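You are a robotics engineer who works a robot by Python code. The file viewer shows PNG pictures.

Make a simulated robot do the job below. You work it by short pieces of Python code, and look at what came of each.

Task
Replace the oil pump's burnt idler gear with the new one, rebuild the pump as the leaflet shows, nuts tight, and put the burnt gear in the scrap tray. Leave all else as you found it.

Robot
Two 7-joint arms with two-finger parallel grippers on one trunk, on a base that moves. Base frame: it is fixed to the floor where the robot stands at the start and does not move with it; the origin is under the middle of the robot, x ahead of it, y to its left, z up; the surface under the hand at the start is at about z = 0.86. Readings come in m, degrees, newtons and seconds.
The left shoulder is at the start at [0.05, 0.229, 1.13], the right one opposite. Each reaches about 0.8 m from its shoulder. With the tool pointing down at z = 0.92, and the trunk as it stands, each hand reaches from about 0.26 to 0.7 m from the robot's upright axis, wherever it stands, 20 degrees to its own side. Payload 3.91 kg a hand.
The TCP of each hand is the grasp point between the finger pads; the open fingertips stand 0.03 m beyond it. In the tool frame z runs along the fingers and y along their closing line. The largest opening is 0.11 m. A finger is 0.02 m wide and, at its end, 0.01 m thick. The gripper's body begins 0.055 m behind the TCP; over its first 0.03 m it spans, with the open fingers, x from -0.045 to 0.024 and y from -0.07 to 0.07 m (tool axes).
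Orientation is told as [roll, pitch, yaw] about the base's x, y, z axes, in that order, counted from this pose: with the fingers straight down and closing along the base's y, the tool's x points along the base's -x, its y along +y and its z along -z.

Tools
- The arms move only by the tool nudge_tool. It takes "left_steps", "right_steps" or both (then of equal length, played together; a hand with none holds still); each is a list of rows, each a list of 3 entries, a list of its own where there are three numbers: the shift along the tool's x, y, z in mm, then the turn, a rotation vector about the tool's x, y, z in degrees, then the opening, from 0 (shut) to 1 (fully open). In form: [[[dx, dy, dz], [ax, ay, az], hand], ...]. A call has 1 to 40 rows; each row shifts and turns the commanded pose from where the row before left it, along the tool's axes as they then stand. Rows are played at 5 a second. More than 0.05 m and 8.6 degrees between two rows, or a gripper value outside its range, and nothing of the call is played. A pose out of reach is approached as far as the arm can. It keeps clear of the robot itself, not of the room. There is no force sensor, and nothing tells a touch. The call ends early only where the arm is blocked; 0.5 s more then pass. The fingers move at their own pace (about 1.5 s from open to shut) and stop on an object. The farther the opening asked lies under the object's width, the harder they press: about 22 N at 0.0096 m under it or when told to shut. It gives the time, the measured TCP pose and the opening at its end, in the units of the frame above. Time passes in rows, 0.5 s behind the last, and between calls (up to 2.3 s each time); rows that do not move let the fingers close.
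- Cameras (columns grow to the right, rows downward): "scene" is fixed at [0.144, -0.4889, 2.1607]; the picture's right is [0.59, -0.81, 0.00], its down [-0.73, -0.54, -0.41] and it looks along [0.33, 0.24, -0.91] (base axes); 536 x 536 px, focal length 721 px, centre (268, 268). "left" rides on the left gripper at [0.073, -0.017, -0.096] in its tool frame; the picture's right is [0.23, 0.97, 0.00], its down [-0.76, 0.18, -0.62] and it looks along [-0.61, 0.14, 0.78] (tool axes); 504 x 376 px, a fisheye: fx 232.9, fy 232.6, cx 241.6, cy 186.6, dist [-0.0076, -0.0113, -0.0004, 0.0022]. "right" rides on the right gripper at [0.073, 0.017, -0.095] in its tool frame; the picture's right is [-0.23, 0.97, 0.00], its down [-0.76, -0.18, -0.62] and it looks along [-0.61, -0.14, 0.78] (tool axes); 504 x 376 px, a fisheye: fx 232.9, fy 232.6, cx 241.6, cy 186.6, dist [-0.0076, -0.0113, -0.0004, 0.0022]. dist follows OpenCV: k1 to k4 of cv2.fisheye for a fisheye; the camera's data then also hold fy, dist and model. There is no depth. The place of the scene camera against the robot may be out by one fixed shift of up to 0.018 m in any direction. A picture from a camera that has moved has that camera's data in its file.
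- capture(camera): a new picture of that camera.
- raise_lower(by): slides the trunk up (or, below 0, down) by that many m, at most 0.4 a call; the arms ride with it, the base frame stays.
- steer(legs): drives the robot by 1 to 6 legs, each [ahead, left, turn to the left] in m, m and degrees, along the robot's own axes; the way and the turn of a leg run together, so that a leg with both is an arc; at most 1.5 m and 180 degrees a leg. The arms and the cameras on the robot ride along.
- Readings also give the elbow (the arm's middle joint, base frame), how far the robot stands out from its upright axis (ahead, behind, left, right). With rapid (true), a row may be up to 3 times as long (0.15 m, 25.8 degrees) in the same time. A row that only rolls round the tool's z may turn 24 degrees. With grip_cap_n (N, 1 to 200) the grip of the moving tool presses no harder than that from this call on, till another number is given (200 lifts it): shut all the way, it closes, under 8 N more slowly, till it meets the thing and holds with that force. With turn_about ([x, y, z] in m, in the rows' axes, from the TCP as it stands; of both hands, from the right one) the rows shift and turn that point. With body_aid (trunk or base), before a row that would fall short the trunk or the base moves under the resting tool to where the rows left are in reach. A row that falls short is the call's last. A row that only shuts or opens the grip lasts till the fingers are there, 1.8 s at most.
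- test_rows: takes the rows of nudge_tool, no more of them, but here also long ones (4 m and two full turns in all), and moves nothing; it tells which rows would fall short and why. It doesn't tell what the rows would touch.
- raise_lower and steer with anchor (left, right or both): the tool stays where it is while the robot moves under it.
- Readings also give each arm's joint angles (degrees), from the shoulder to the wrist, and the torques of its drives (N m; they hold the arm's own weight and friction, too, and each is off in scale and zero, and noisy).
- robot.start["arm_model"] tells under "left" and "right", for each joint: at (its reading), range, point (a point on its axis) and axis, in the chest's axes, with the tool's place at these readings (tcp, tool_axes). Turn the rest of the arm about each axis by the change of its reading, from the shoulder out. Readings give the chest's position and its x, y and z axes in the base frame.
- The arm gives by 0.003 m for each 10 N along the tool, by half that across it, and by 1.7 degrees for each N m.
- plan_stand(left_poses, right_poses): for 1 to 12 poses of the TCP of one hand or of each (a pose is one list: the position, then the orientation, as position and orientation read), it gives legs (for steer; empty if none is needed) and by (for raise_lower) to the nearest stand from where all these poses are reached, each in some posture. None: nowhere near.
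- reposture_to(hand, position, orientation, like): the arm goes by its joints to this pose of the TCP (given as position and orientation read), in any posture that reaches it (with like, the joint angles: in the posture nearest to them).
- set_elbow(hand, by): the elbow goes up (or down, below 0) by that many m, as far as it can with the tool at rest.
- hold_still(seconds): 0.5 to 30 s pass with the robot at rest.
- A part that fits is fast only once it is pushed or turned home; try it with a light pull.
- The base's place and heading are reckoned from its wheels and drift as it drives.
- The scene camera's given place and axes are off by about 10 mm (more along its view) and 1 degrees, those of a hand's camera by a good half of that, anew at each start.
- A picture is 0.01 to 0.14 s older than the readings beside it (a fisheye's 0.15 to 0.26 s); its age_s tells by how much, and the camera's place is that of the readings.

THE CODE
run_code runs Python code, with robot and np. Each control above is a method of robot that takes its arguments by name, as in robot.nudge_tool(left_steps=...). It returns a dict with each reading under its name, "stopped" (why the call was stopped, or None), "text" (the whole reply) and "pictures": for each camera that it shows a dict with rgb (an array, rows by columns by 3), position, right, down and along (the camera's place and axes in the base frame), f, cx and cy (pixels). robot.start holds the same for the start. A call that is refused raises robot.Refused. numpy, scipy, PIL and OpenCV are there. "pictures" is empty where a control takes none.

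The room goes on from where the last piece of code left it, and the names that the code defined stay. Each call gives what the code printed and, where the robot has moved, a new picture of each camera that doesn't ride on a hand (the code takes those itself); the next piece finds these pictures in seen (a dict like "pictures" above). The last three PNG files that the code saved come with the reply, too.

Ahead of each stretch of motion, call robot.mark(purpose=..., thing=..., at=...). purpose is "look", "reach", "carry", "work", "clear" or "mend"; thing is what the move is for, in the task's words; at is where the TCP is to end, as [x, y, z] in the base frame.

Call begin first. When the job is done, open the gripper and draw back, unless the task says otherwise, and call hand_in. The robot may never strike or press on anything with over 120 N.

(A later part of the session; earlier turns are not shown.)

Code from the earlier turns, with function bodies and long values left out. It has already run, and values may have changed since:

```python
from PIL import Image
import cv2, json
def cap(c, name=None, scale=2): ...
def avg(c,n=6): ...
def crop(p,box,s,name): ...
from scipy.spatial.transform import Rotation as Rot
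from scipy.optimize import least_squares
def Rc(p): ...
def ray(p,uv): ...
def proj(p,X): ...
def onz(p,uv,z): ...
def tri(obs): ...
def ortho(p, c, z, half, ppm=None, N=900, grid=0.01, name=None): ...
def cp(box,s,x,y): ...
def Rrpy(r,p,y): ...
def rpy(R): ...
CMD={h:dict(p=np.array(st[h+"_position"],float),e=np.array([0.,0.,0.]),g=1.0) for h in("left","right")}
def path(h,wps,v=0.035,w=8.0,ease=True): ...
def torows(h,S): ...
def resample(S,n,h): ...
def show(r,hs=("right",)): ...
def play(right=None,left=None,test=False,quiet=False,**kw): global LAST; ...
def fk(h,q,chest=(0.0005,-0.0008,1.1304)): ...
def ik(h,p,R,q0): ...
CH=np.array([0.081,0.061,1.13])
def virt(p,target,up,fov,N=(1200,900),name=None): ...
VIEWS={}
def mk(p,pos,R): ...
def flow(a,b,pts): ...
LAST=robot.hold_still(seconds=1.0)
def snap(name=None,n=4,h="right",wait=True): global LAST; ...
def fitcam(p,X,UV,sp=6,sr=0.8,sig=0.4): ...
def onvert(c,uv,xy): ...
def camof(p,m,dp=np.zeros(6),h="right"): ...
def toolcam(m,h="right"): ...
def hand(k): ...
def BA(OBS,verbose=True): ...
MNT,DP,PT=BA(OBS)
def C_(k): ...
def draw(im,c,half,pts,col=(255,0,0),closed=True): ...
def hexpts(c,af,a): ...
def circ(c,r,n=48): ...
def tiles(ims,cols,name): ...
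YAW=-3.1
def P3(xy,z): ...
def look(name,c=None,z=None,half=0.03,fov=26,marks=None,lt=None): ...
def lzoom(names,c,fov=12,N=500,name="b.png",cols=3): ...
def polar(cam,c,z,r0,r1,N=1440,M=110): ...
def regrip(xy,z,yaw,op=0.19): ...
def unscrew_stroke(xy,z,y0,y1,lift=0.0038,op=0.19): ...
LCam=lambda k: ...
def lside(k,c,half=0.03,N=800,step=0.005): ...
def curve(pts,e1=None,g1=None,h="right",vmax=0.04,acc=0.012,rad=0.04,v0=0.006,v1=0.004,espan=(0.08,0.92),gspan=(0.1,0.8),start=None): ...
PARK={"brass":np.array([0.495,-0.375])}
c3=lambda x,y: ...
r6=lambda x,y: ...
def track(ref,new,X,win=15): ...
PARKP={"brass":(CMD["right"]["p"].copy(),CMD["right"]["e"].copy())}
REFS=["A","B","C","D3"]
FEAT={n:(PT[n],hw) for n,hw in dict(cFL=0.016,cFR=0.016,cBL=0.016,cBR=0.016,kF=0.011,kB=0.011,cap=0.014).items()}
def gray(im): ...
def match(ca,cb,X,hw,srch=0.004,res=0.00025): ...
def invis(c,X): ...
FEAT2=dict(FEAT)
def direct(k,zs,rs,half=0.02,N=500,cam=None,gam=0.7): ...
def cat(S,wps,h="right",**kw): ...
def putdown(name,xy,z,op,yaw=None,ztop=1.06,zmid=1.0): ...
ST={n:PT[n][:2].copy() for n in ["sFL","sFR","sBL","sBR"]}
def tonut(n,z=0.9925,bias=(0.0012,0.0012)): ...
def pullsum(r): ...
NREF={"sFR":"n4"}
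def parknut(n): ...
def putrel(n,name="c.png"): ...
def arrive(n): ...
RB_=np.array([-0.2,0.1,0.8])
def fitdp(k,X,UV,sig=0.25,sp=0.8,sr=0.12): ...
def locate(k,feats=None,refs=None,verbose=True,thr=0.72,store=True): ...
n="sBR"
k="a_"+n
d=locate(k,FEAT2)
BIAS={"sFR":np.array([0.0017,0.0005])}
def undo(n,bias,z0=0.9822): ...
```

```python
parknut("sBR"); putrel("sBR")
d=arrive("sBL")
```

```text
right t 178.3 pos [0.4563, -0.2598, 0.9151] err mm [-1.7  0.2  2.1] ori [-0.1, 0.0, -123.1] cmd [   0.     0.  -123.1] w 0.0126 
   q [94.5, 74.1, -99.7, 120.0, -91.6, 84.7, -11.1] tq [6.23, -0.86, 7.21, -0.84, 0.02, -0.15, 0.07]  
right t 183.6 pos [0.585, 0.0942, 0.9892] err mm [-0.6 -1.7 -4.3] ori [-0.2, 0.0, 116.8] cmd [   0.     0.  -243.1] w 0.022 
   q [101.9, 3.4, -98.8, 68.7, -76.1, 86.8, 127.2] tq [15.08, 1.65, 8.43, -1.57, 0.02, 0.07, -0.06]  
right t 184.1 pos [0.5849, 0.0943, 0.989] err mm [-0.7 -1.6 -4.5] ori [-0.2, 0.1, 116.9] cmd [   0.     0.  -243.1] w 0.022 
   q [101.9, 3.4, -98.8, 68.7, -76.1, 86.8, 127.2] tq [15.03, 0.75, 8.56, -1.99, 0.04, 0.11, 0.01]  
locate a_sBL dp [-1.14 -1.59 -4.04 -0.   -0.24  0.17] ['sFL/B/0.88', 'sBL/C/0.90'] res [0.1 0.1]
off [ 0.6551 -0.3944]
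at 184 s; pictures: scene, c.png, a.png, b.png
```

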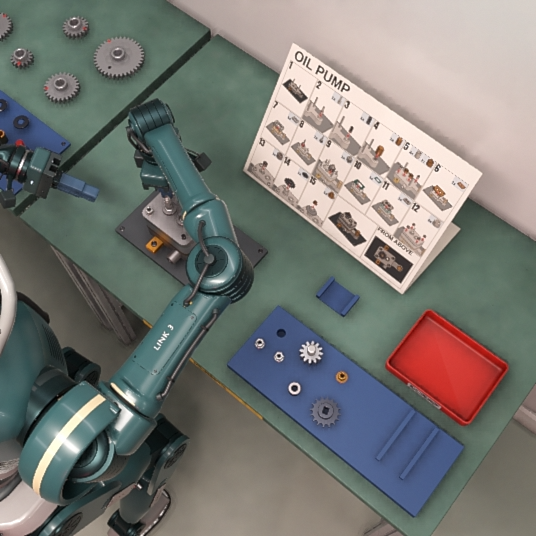

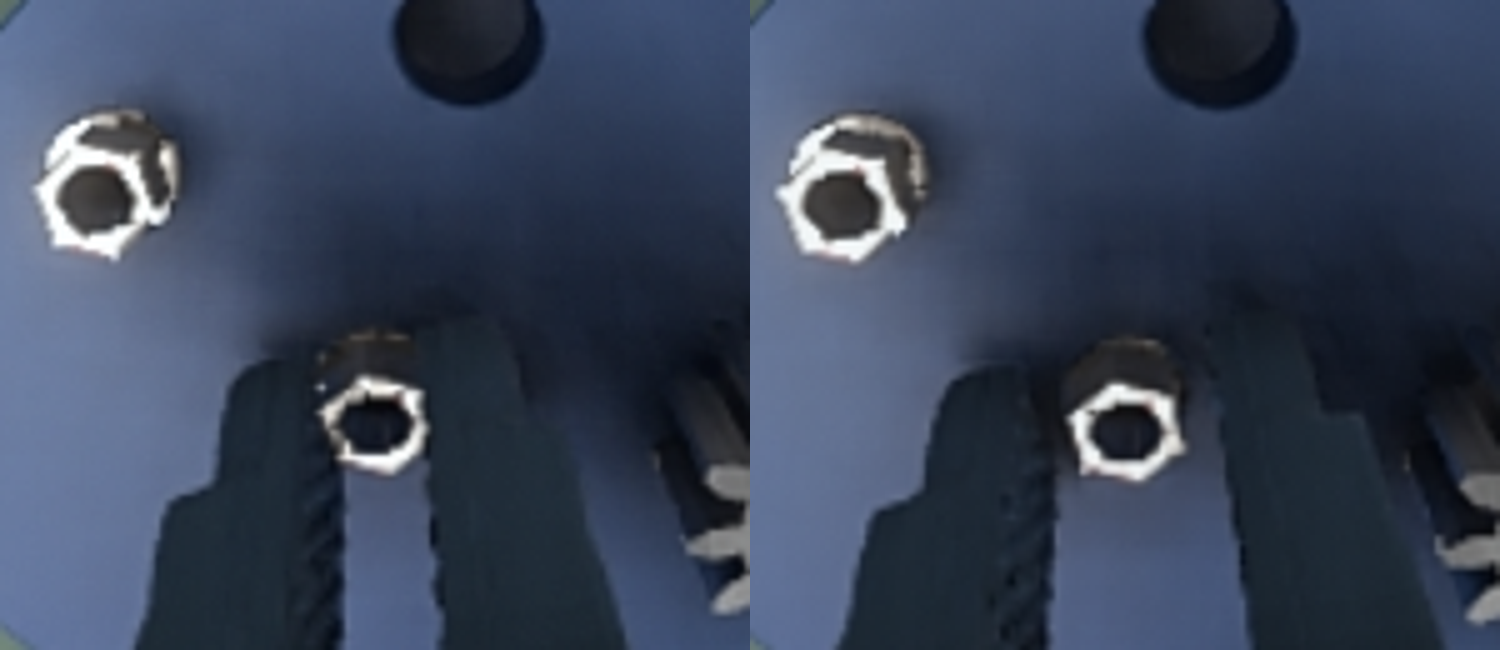

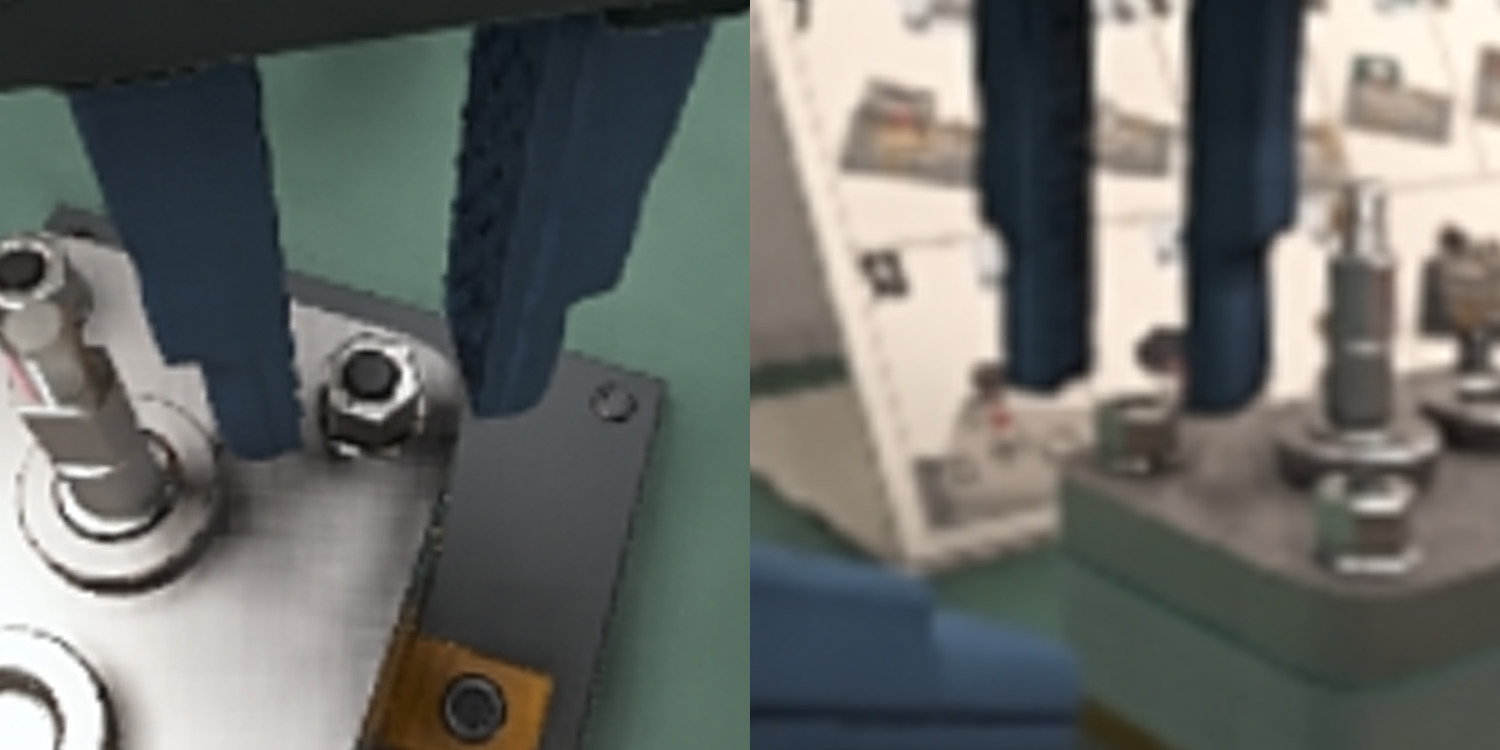

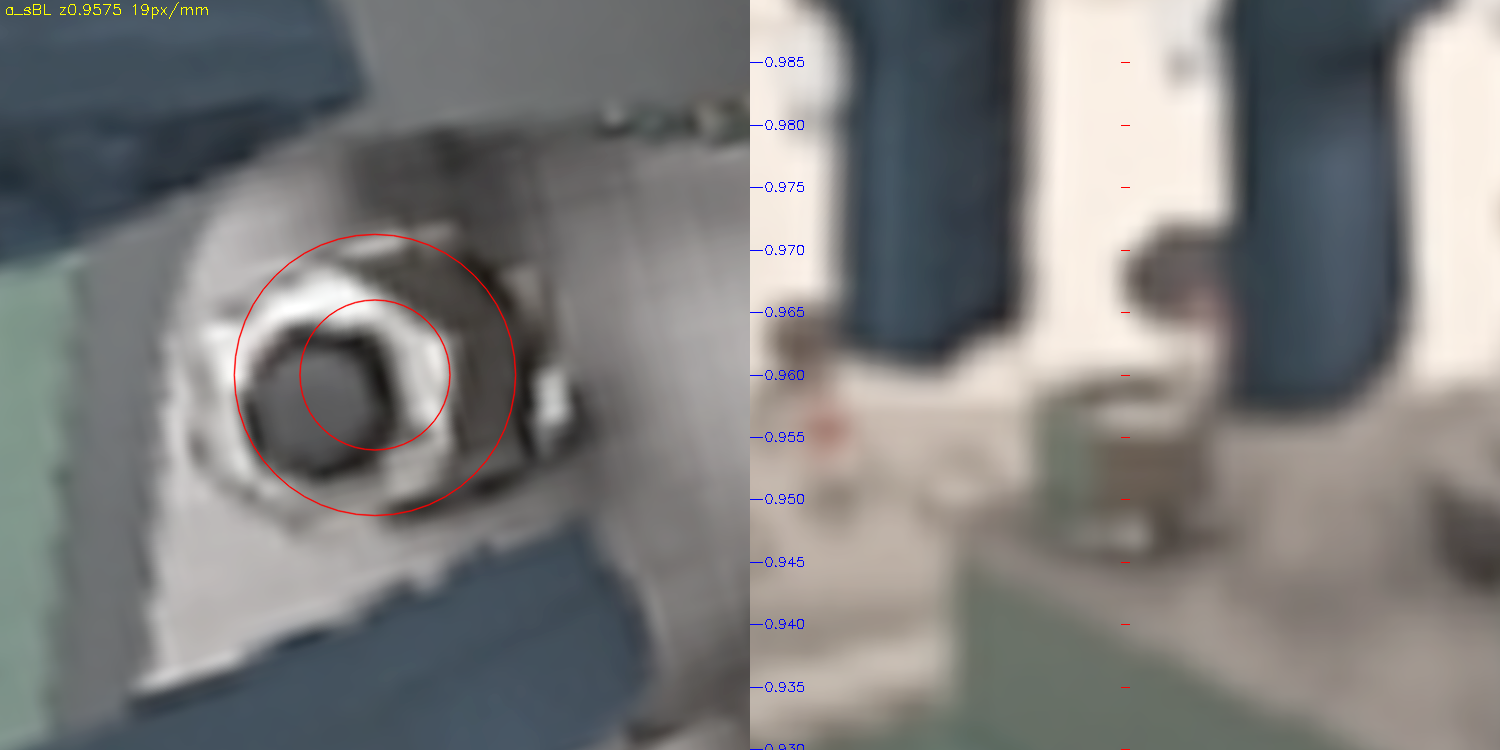

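```python
for k in ["g1","g3","g8","m1","s1","s2","p1","p2","put_spacer","n1","n4","put_sFR","a_sBR","f_sBR","put_sBR","a_sBL"]:
    p=VIEWS[k]; P,Q,_=fk("right",p["q"],CH); print(k.ljust(11),"fk",((P-p["cmd_p"])*1000).round(1),"chest",((p["chest"]-CH)*1000).round(1),"read",((p["rd_p"]-p["cmd_p"])*1000).round(1),"loc",DP[k][:3].round(1) if k in DP else "")
print(LAST["trunk travel left (down, up)"],LAST["robot x, y, heading"],LAST["left_position"])
```

```text
g1          fk [-0.3  1.3 -0.7] chest [ 0.2 -1.  -0.8] read [-1.6 -0.1 -1.8] loc [-0.2  0.7 -1.1]
g3          fk [ 0.3  0.5 -3.5] chest [ 0.5 -0.4  3.9] read [ 0.9  0.5 -1.1] loc [-0.4  0.7  0. ]
g8          fk [-0.6 -0.1 -1.5] chest [ 0.2 -0.6 -0.6] read [-0.4 -0.3 -1.2] loc [-1.1 -0.2 -0.2]
m1          fk [-0.7  1.  -2.2] chest [ 0.2 -0.5  2.2] read [-1.4 -0.4  0.8] loc 
s1          fk [-0.3 -0.3 -0.8] chest [-0.2 -0.4 -0.7] read [-0.4 -0.9 -2.2] loc [-1.2  0.3 -1. ]
s2          fk [-0.7  1.   0.3] chest [-0.2 -0.4 -0.7] read [-0.9  1.6 -0.4] loc [-1.4  2.1  0.4]
p1          fk [-0.7 -2.4 -1.6] chest [ 0.1 -1.1  0.9] read [-0.6 -2.  -2. ] loc [-1.3 -2.3 -0.7]
p2          fk [-1.2 -0.6 -2. ] chest [ 0.1 -1.1  0.9] read [-2.7 -0.3 -1.5] loc [-2.  -0.3 -0.7]
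put_spacer  fk [-0.9  0.4  1.9] chest [ 0.7 -0.6 -2.3] read [ 0.  -0.3 -0.2] loc 
n1          fk [-2.5 -0.3 -1.6] chest [-0.9 -1.1 -1. ] read [-2.2 -1.3 -3.3] loc [-2.2 -1.5 -1.8]
n4          fk [-0.9 -0.4  2.7] chest [-0.7 -0.1 -4.2] read [-1.7  0.5 -1.8] loc [-0.6  0.4 -2.6]
put_sFR     fk [-1.7  1.3  0.5] chest [-0.2  0.   0.1] read [-2.1  0.6  0.9] loc 
a_sBR       fk [-1.4 -1.4 -2.3] chest [ 0.1 -0.3  0.5] read [-1.2 -2.2 -1.7] loc [-1.6 -1.8 -0.8]
f_sBR       fk [-0.7 -0.6 -8.3] chest [0.3 0.  7.4] read [-1.  -0.6 -0.8] loc [-1.3 -0.8 -0.1]
put_sBR     fk [-0.9  0.   3.7] chest [-0.9 -0.4 -2.8] read [-1.7  0.2  2.1] loc 
a_sBL       fk [-0.6 -1.2 -3.6] chest [ 0.1 -0.6 -0.4] read [-0.7 -1.6 -4.5] loc [-1.1 -1.6 -4. ]
[-0.35, 0.153] [0.0823, 0.0619, -0.2] [0.4799, 0.2202, 0.9732]
at 184 s; pictures: none, as the robot has not moved
```

```python
def truepos(r=None): return np.array((r or LAST)["right_position"])+np.array([0,0.0001,0.0006])
def undo(n,d):
    b=np.array([d[0],d[1]*0.7,d[2]*0.8])/1000   # true minus ordered
    robot.mark(purpose="work",thing="cover nut",at=list(P3(ST[n],0.989)))
    zt=0.9815
    for i in range(5):
        tgt=P3(ST[n],zt)
        if i==0: r=play(right=path("right",[(tgt-b,None,0.19,0.004)]),quiet=True)
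        else: r=play(right=path("right",[(tgt-b,None,0.19),(None,(0,0,YAW-270),0.19)]),quiet=True)
        e=truepos(r)-tgt; b=b+e*np.array([0.35,0.35,0.7]); p=tgt-b
        W=[(p,None,None)] if abs(e[2])>0.0010 or np.linalg.norm(e[:2])>0.0016 else []
        if not W: p=CMD["right"]["p"]
        r=play(right=path("right",W+[(None,None,0.0),(p+[0,0,0.0039 if i==4 else 0.001],None,0.0),(None,(0,0,YAW+30),0.0)]),quiet=True)
        zt+=0.00094 if i==0 else 0.00104
        print(i,"e",(e*1000).round(1),"end",((truepos(r)-P3(ST[n],zt))*1000).round(1),"w",r["right_gripper_width"],"pull",round(pullsum(r),1))
        assert not r["stopped"] and 0.011<r["right_gripper_width"]<0.0135, r["text"]
    k="f_"+n; NREF[n]=k; BIAS[n]=-b
    cam,lc=look(k); FEAT2.pop(n,None); d=locate(k,FEAT2)
    tiles(direct(k,[CMD["right"]["p"][2]-0.0255],[[0.004,0.0075]],0.02,750)+[lside(k,P3(ST[n],0.96),0.03,750)],2,"b.png")
undo("sBL",d)
```

```text
0 e [0.8 0.6 1.4] end [ 1.1 -0.   1.9] w 0.0122 pull 26.2
1 e [1.2 0.3 1.5] end [ 0.9 -0.1  0.6] w 0.0122 pull 25.8
2 e [-0.2  1.  -0.4] end [0.1 1.  0.1] w 0.0123 pull 25.0
3 e [-1.2  0.1 -0.3] end [-0.5 -0.  -0.8] w 0.0123 pull 26.4
4 e [-1.   0.1  0.6] end [-0.1 -1.   4.5] w 0.0124 pull 23.8
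right t 218.5 pos [0.5836, 0.0937, 0.99] err mm [-1.2 -1.5 -1.2] ori [0.0, 0.0, 26.8] cmd [ 0.   0.  26.9] w 0.0124 
   q [94.9, 3.8, -87.9, 68.7, -86.1, 94.0, -141.7] tq [15.26, 1.04, 8.77, -1.04, 0.03, 0.05, 0.02]  
locate f_sBL dp [-1.47 -0.77  0.23 -0.19  0.05  0.05] ['cFL/A/0.74', 'cap/A/0.72', 'sFL/A/0.85'] res [0.3 0.1 0.3]
at 218 s; pictures: scene, a.png, b.png
```

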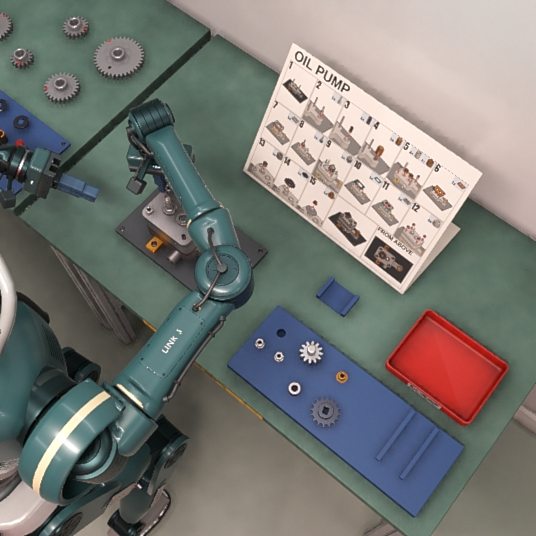

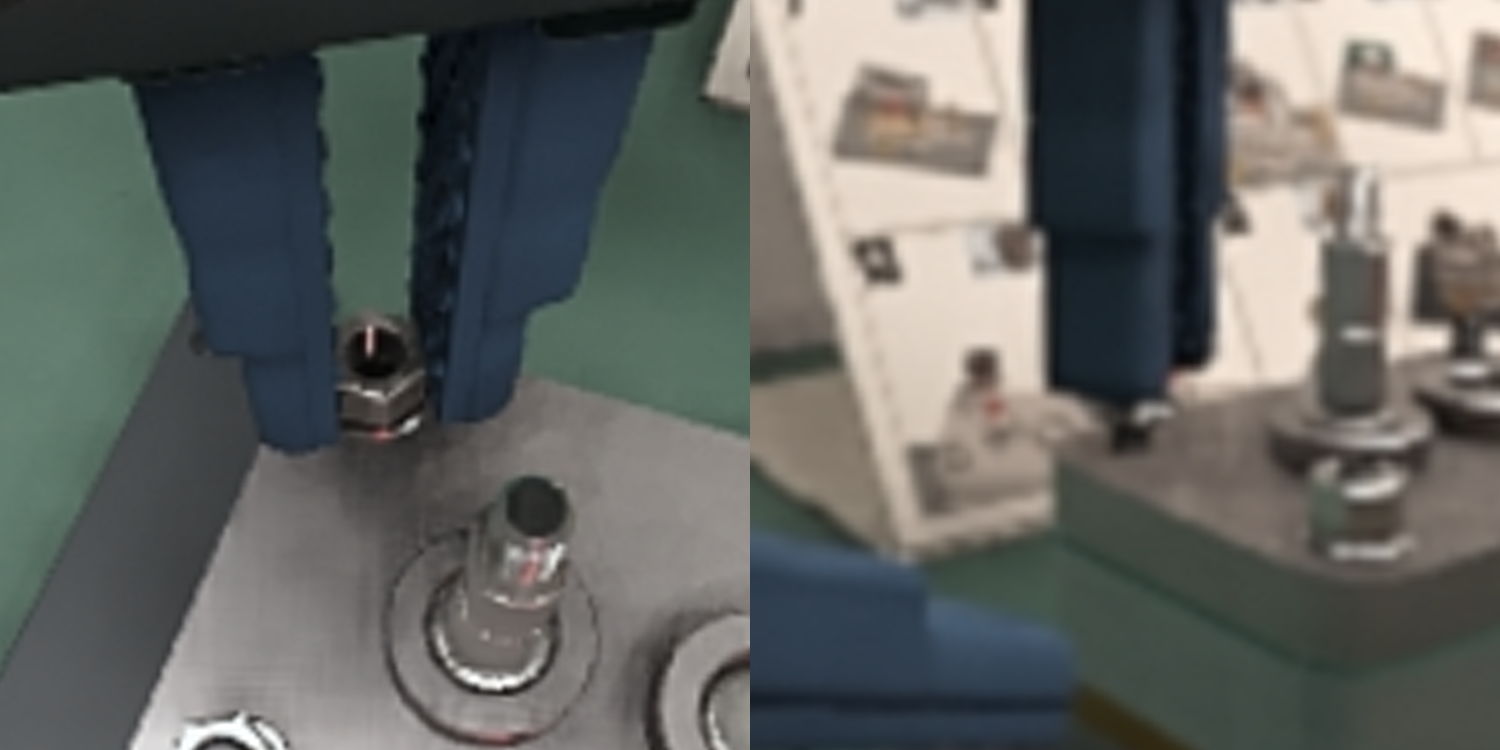

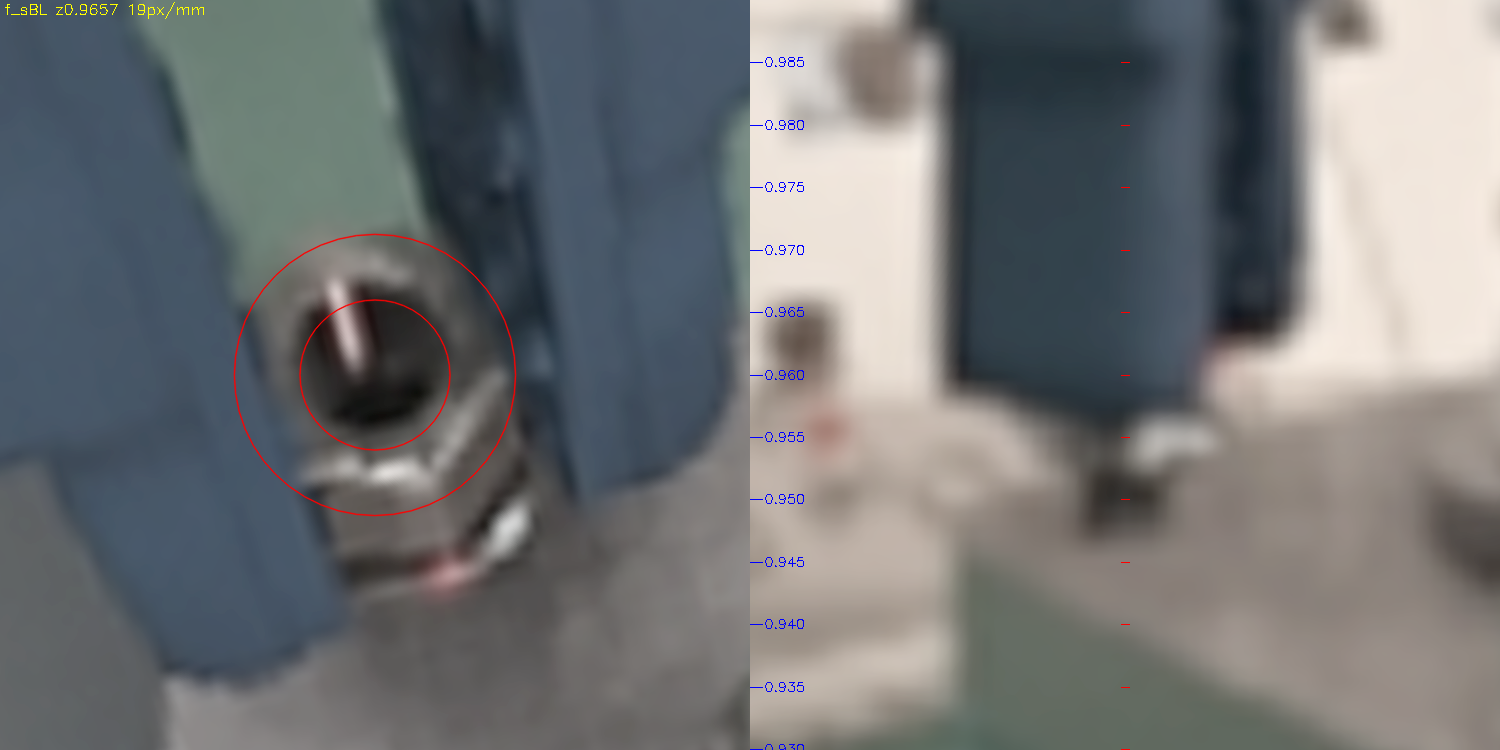

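```python
def parknut(n,z=0.9122):
    robot.mark(purpose="carry",thing="cover nut",at=list(P3(PARK[n],0.913)))
    p=CMD["right"]["p"]; e=np.array([0,0,YAW-120.])
    S=curve([P3(p,1.08),P3(PARK[n],1.02),P3(PARK[n],z+0.004)],e1=e,v0=0.002,acc=0.010,espan=(0.08,0.9))
    S=cat(S,[(P3(PARK[n],z),None,None,0.002)])
    r=play(right=S); PARKP[n]=(CMD["right"]["p"].copy(),CMD["right"]["e"].copy()); snap("put_"+n,2,wait=False)
    assert not r["stopped"]
    robot.mark(purpose="clear",thing="cover nut",at=list(P3(PARK[n],0.96)))
    play(right=path("right",[(None,None,0.20)]),quiet=True); snap("rel_"+n,3,wait=False)
parknut("sBL"); putrel("sBL")
d=arrive("sFL")
```

```text
right t 224.1 pos [0.4131, -0.2184, 0.9161] err mm [-1.9 -0.4  3.9] ori [0.1, 0.0, -123.1] cmd [   0.     0.  -123.1] w 0.0124 
   q [91.0, 73.8, -97.1, 131.2, -93.9, 85.2, 0.6] tq [3.41, 0.19, 3.97, -0.3, -0.14, -0.41, -0.07]  
right t 229.1 pos [0.5309, 0.0968, 0.9906] err mm [ 1.1 -2.3 -2.9] ori [-0.2, 0.2, 117.2] cmd [   0.     0.  -243.1] w 0.0222 
   q [105.8, 6.6, -101.5, 83.4, -73.4, 82.5, 137.0] tq [13.63, 1.95, 8.44, -1.97, -0.02, -0.02, 0.05]  
right t 229.6 pos [0.5307, 0.0967, 0.9907] err mm [ 0.9 -2.4 -2.8] ori [-0.2, 0.2, 117.2] cmd [   0.     0.  -243.1] w 0.0222 
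   q [105.9, 6.6, -101.5, 83.5, -73.4, 82.6, 137.0] tq [14.55, 1.79, 9.22, -2.41, 0.01, 0.1, -0.03]  
locate a_sFL dp [ 1.38 -2.39 -2.26 -0.1  -0.41  0.48] ['kF/D3/0.84', 'sFL/A/0.89'] res [0.5 0.2]
off [ 3.1829 -1.1934]
at 230 s; pictures: scene, c.png, a.png, b.png
```

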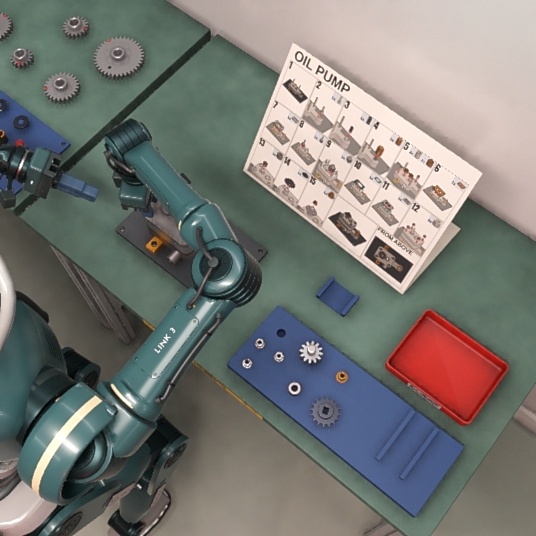

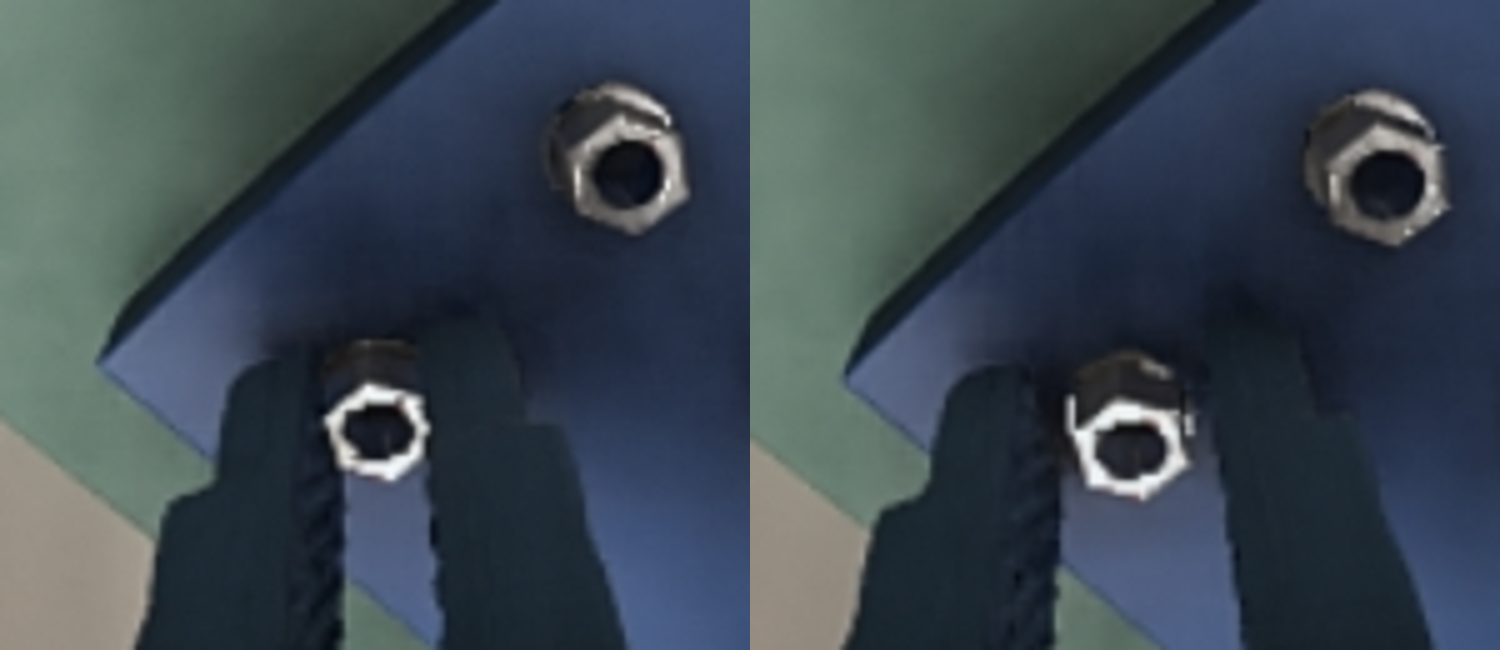

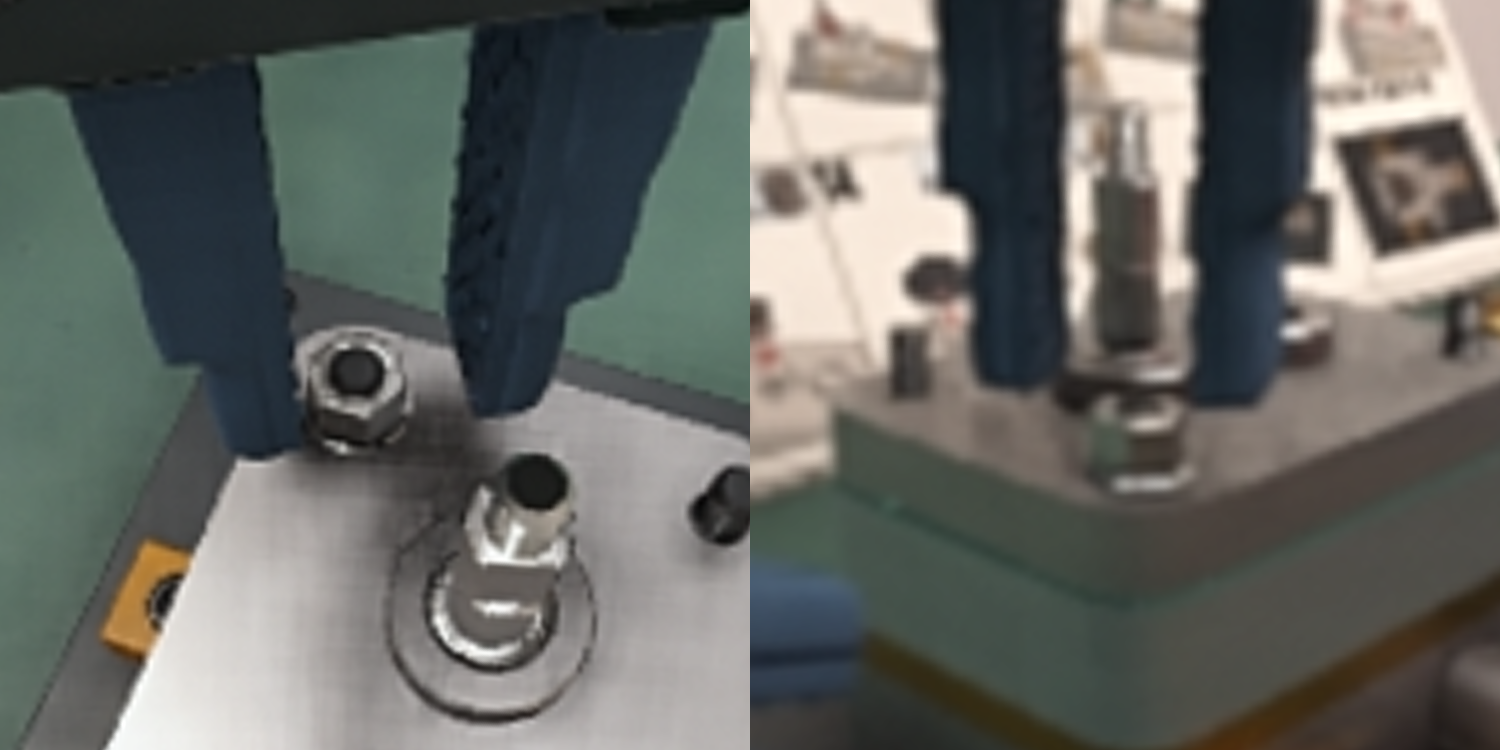

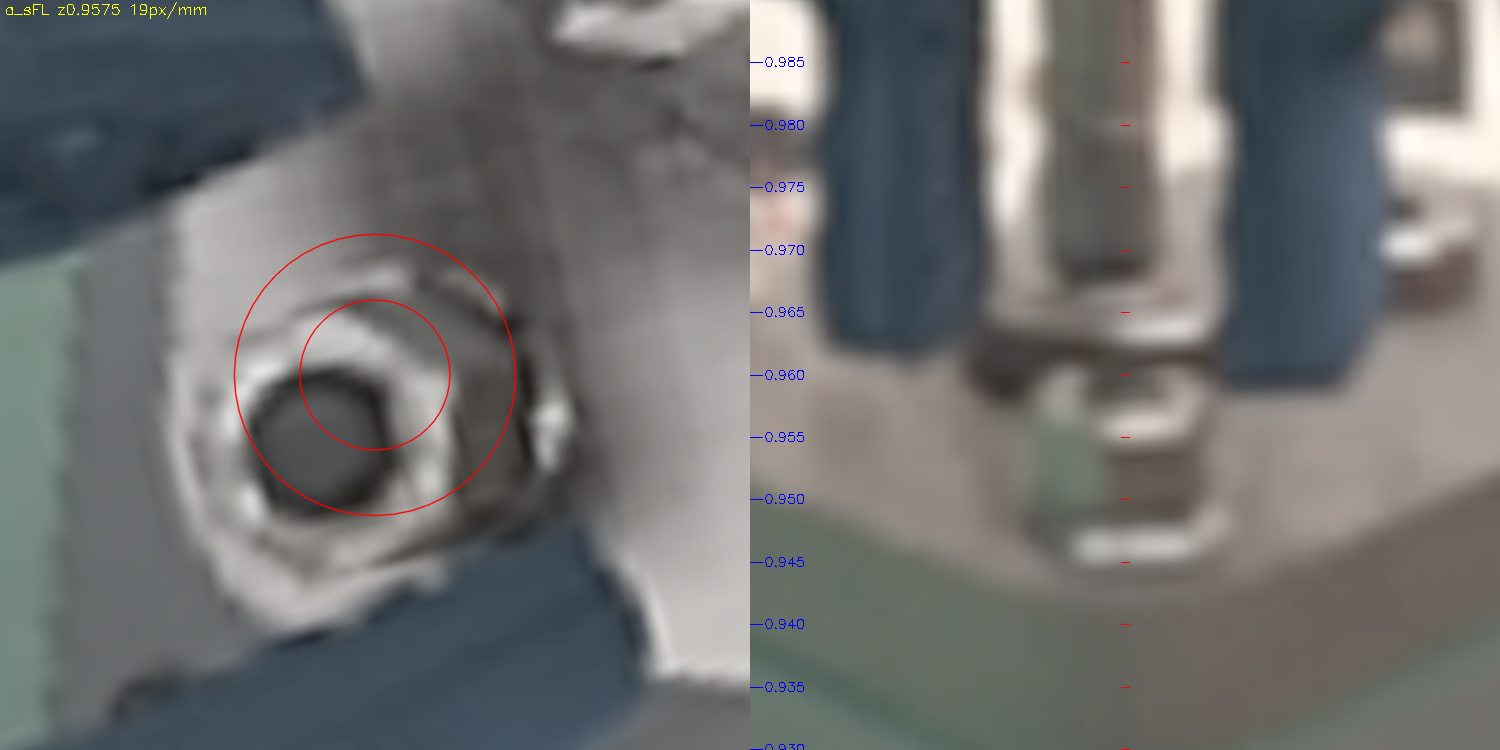

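```python
undo("sFL",np.array([0.7,-2.0,-2.3]))
```

```text
0 e [-0.7  0.  -0.1] end [-0.1 -1.3  1.6] w 0.0122 pull 22.6
1 e [-2.1  0.7  1.3] end [ 0.8  0.1 -0.4] w 0.0126 pull 23.3
2 e [ 0.2  0.4 -0.7] end [-0.1  1.5  0.6] w 0.0123 pull 24.4
3 e [-2.3  0.1  0.9] end [ 0.5 -0.8  0.3] w 0.0123 pull 20.8
4 e [ 0.3  1.1 -0.4] end [0.6 0.7 2.8] w 0.0122 pull 23.0
right t 264.1 pos [0.5285, 0.0982, 0.9883] err mm [-0.5 -0.6 -2. ] ori [0.0, -0.3, 26.6] cmd [ 0.   0.  26.9] w 0.0122 
   q [95.1, 7.5, -88.1, 84.1, -85.4, 93.0, -130.0] tq [13.85, 0.54, 9.44, -0.82, 0.16, 0.12, 0.04]  
locate f_sFL dp [-1.04 -1.08 -1.47  0.11 -0.26 -0.14] ['cFL/A/0.74'] res [0.1]
at 264 s; pictures: scene, a.png, b.png
```

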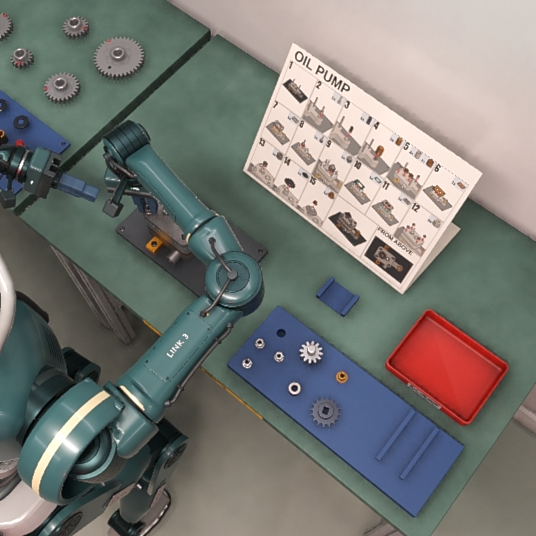

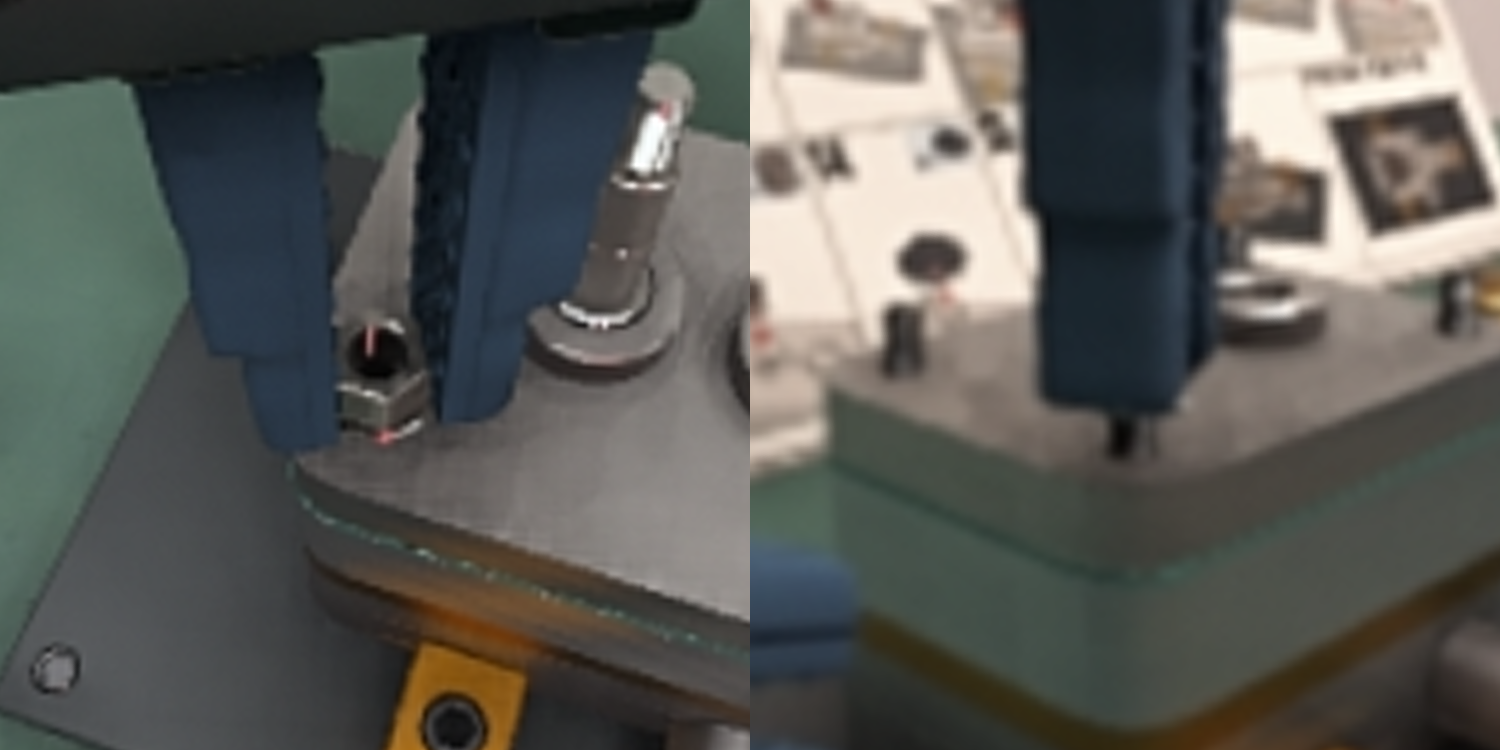

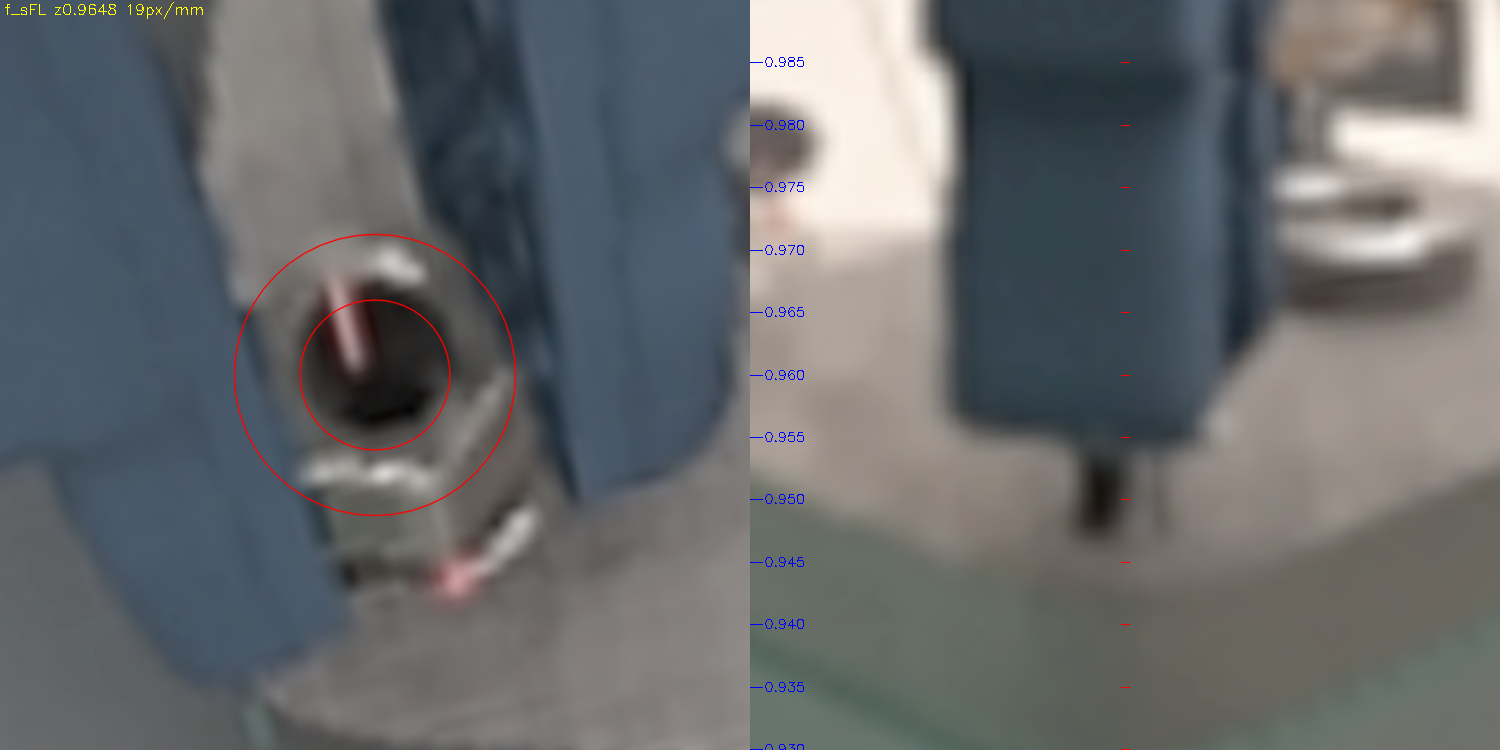

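```python
parknut("sFL",0.9135); putrel("sFL")
CC=np.mean([ST[n] for n in ST],0); print(CC)
robot.mark(purpose="reach",thing="pump cover",at=list(P3(CC,0.969)))
play(right=curve([P3(PARK["sFL"],1.03),P3(CC,1.085),P3(CC+[0.001,0.001],0.995)],e1=(0,0,YAW-90),g1=0.88,gspan=(0.15,0.6)))
cam,lc=look("c1",fov=45,c=P3(CC,0.95)); 
FEAT3=dict(FEAT); d=locate("c1",FEAT3)
UX=np.array([np.cos(np.radians(YAW)),np.sin(np.radians(YAW))]); UY=np.array([-UX[1],UX[0]])
def rrect(c,hx,hy): return [c[:2]+sx*hx*UX+sy*hy*UY for sx,sy in[(1,1),(1,-1),(-1,-1),(-1,1)]]
im=ortho(C_("c1"),CC,0.9475,0.07,N=900,grid=0.01); draw(im,CC,0.07,rrect(CC,0.04,0.056))
for n in ST: draw(im,CC,0.07,circ(ST[n],0.0033))
def vplane(cam,c,u,hu,z0,z1,s=0.0001):
    jj,ii=np.meshgrid(np.arange(int(2*hu/s)),np.arange(int((z1-z0)/s)))
    X=np.stack([c[0]+(jj*s-hu)*u[0],c[1]+(jj*s-hu)*u[1],z1-ii*s],-1); uv=proj(cam,X).astype(np.float32)
    im=cv2.remap(cam["rgb"],uv[...,0],uv[...,1],cv2.INTER_CUBIC); im=(255*(im/255.)**0.7).astype(np.uint8)
    for g in np.arange(np.ceil(z0/0.005),z1/0.005):
        i=int((z1-g*0.005)/s); cv2.line(im,(0,i),(12,i),(0,0,255),1); cv2.line(im,(im.shape[1]//2-6,i),(im.shape[1]//2+6,i),(255,0,0),1); cv2.putText(im,"%.3f"%(g*0.005),(14,i+4),0,0.45,(0,0,255),1)
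    return im
Image.fromarray(np.hstack([im,vplane(LCam("c1"),CC+0.056*UY,-UX,0.03,0.875,0.96501)[:900]])).save("b.png")
```

```text
right t 269.7 pos [0.4148, -0.2643, 0.9136] err mm [-0.2 -0.3  0.1] ori [0.1, -0.1, -123.0] cmd [   0.     0.  -123.1] w 0.0122 
   q [92.1, 81.0, -98.5, 128.5, -93.8, 84.9, -9.3] tq [4.94, -0.01, 7.21, -0.6, -0.09, -0.17, -0.04]  
[0.5536 0.0526]
right t 274.0 pos [0.5533, 0.0534, 0.9937] err mm [-1.3 -0.2 -1.3] ori [0.0, 0.0, -92.8] cmd [  0.    0.  -93.1] w 0.0968 
   q [100.4, 13.8, -93.5, 84.0, -79.9, 90.0, -17.0] tq [14.59, 0.55, 9.59, -1.64, 0.02, 0.07, -0.03]  
right t 274.5 pos [0.5532, 0.0535, 0.9936] err mm [-1.4 -0.1 -1.4] ori [0.0, 0.0, -92.8] cmd [  0.    0.  -93.1] w 0.0968 
   q [100.4, 13.7, -93.6, 84.1, -80.0, 90.0, -17.0] tq [14.48, 0.72, 9.39, -1.61, 0.03, 0.08, 0.0]  
locate c1 dp [-2.22 -1.4  -0.86 -0.04  0.    0.  ] ['cFL/B/0.83', 'kB/D3/0.81'] res [0.2 0.4]
at 274 s; pictures: scene, c.png, a.png, b.png
```

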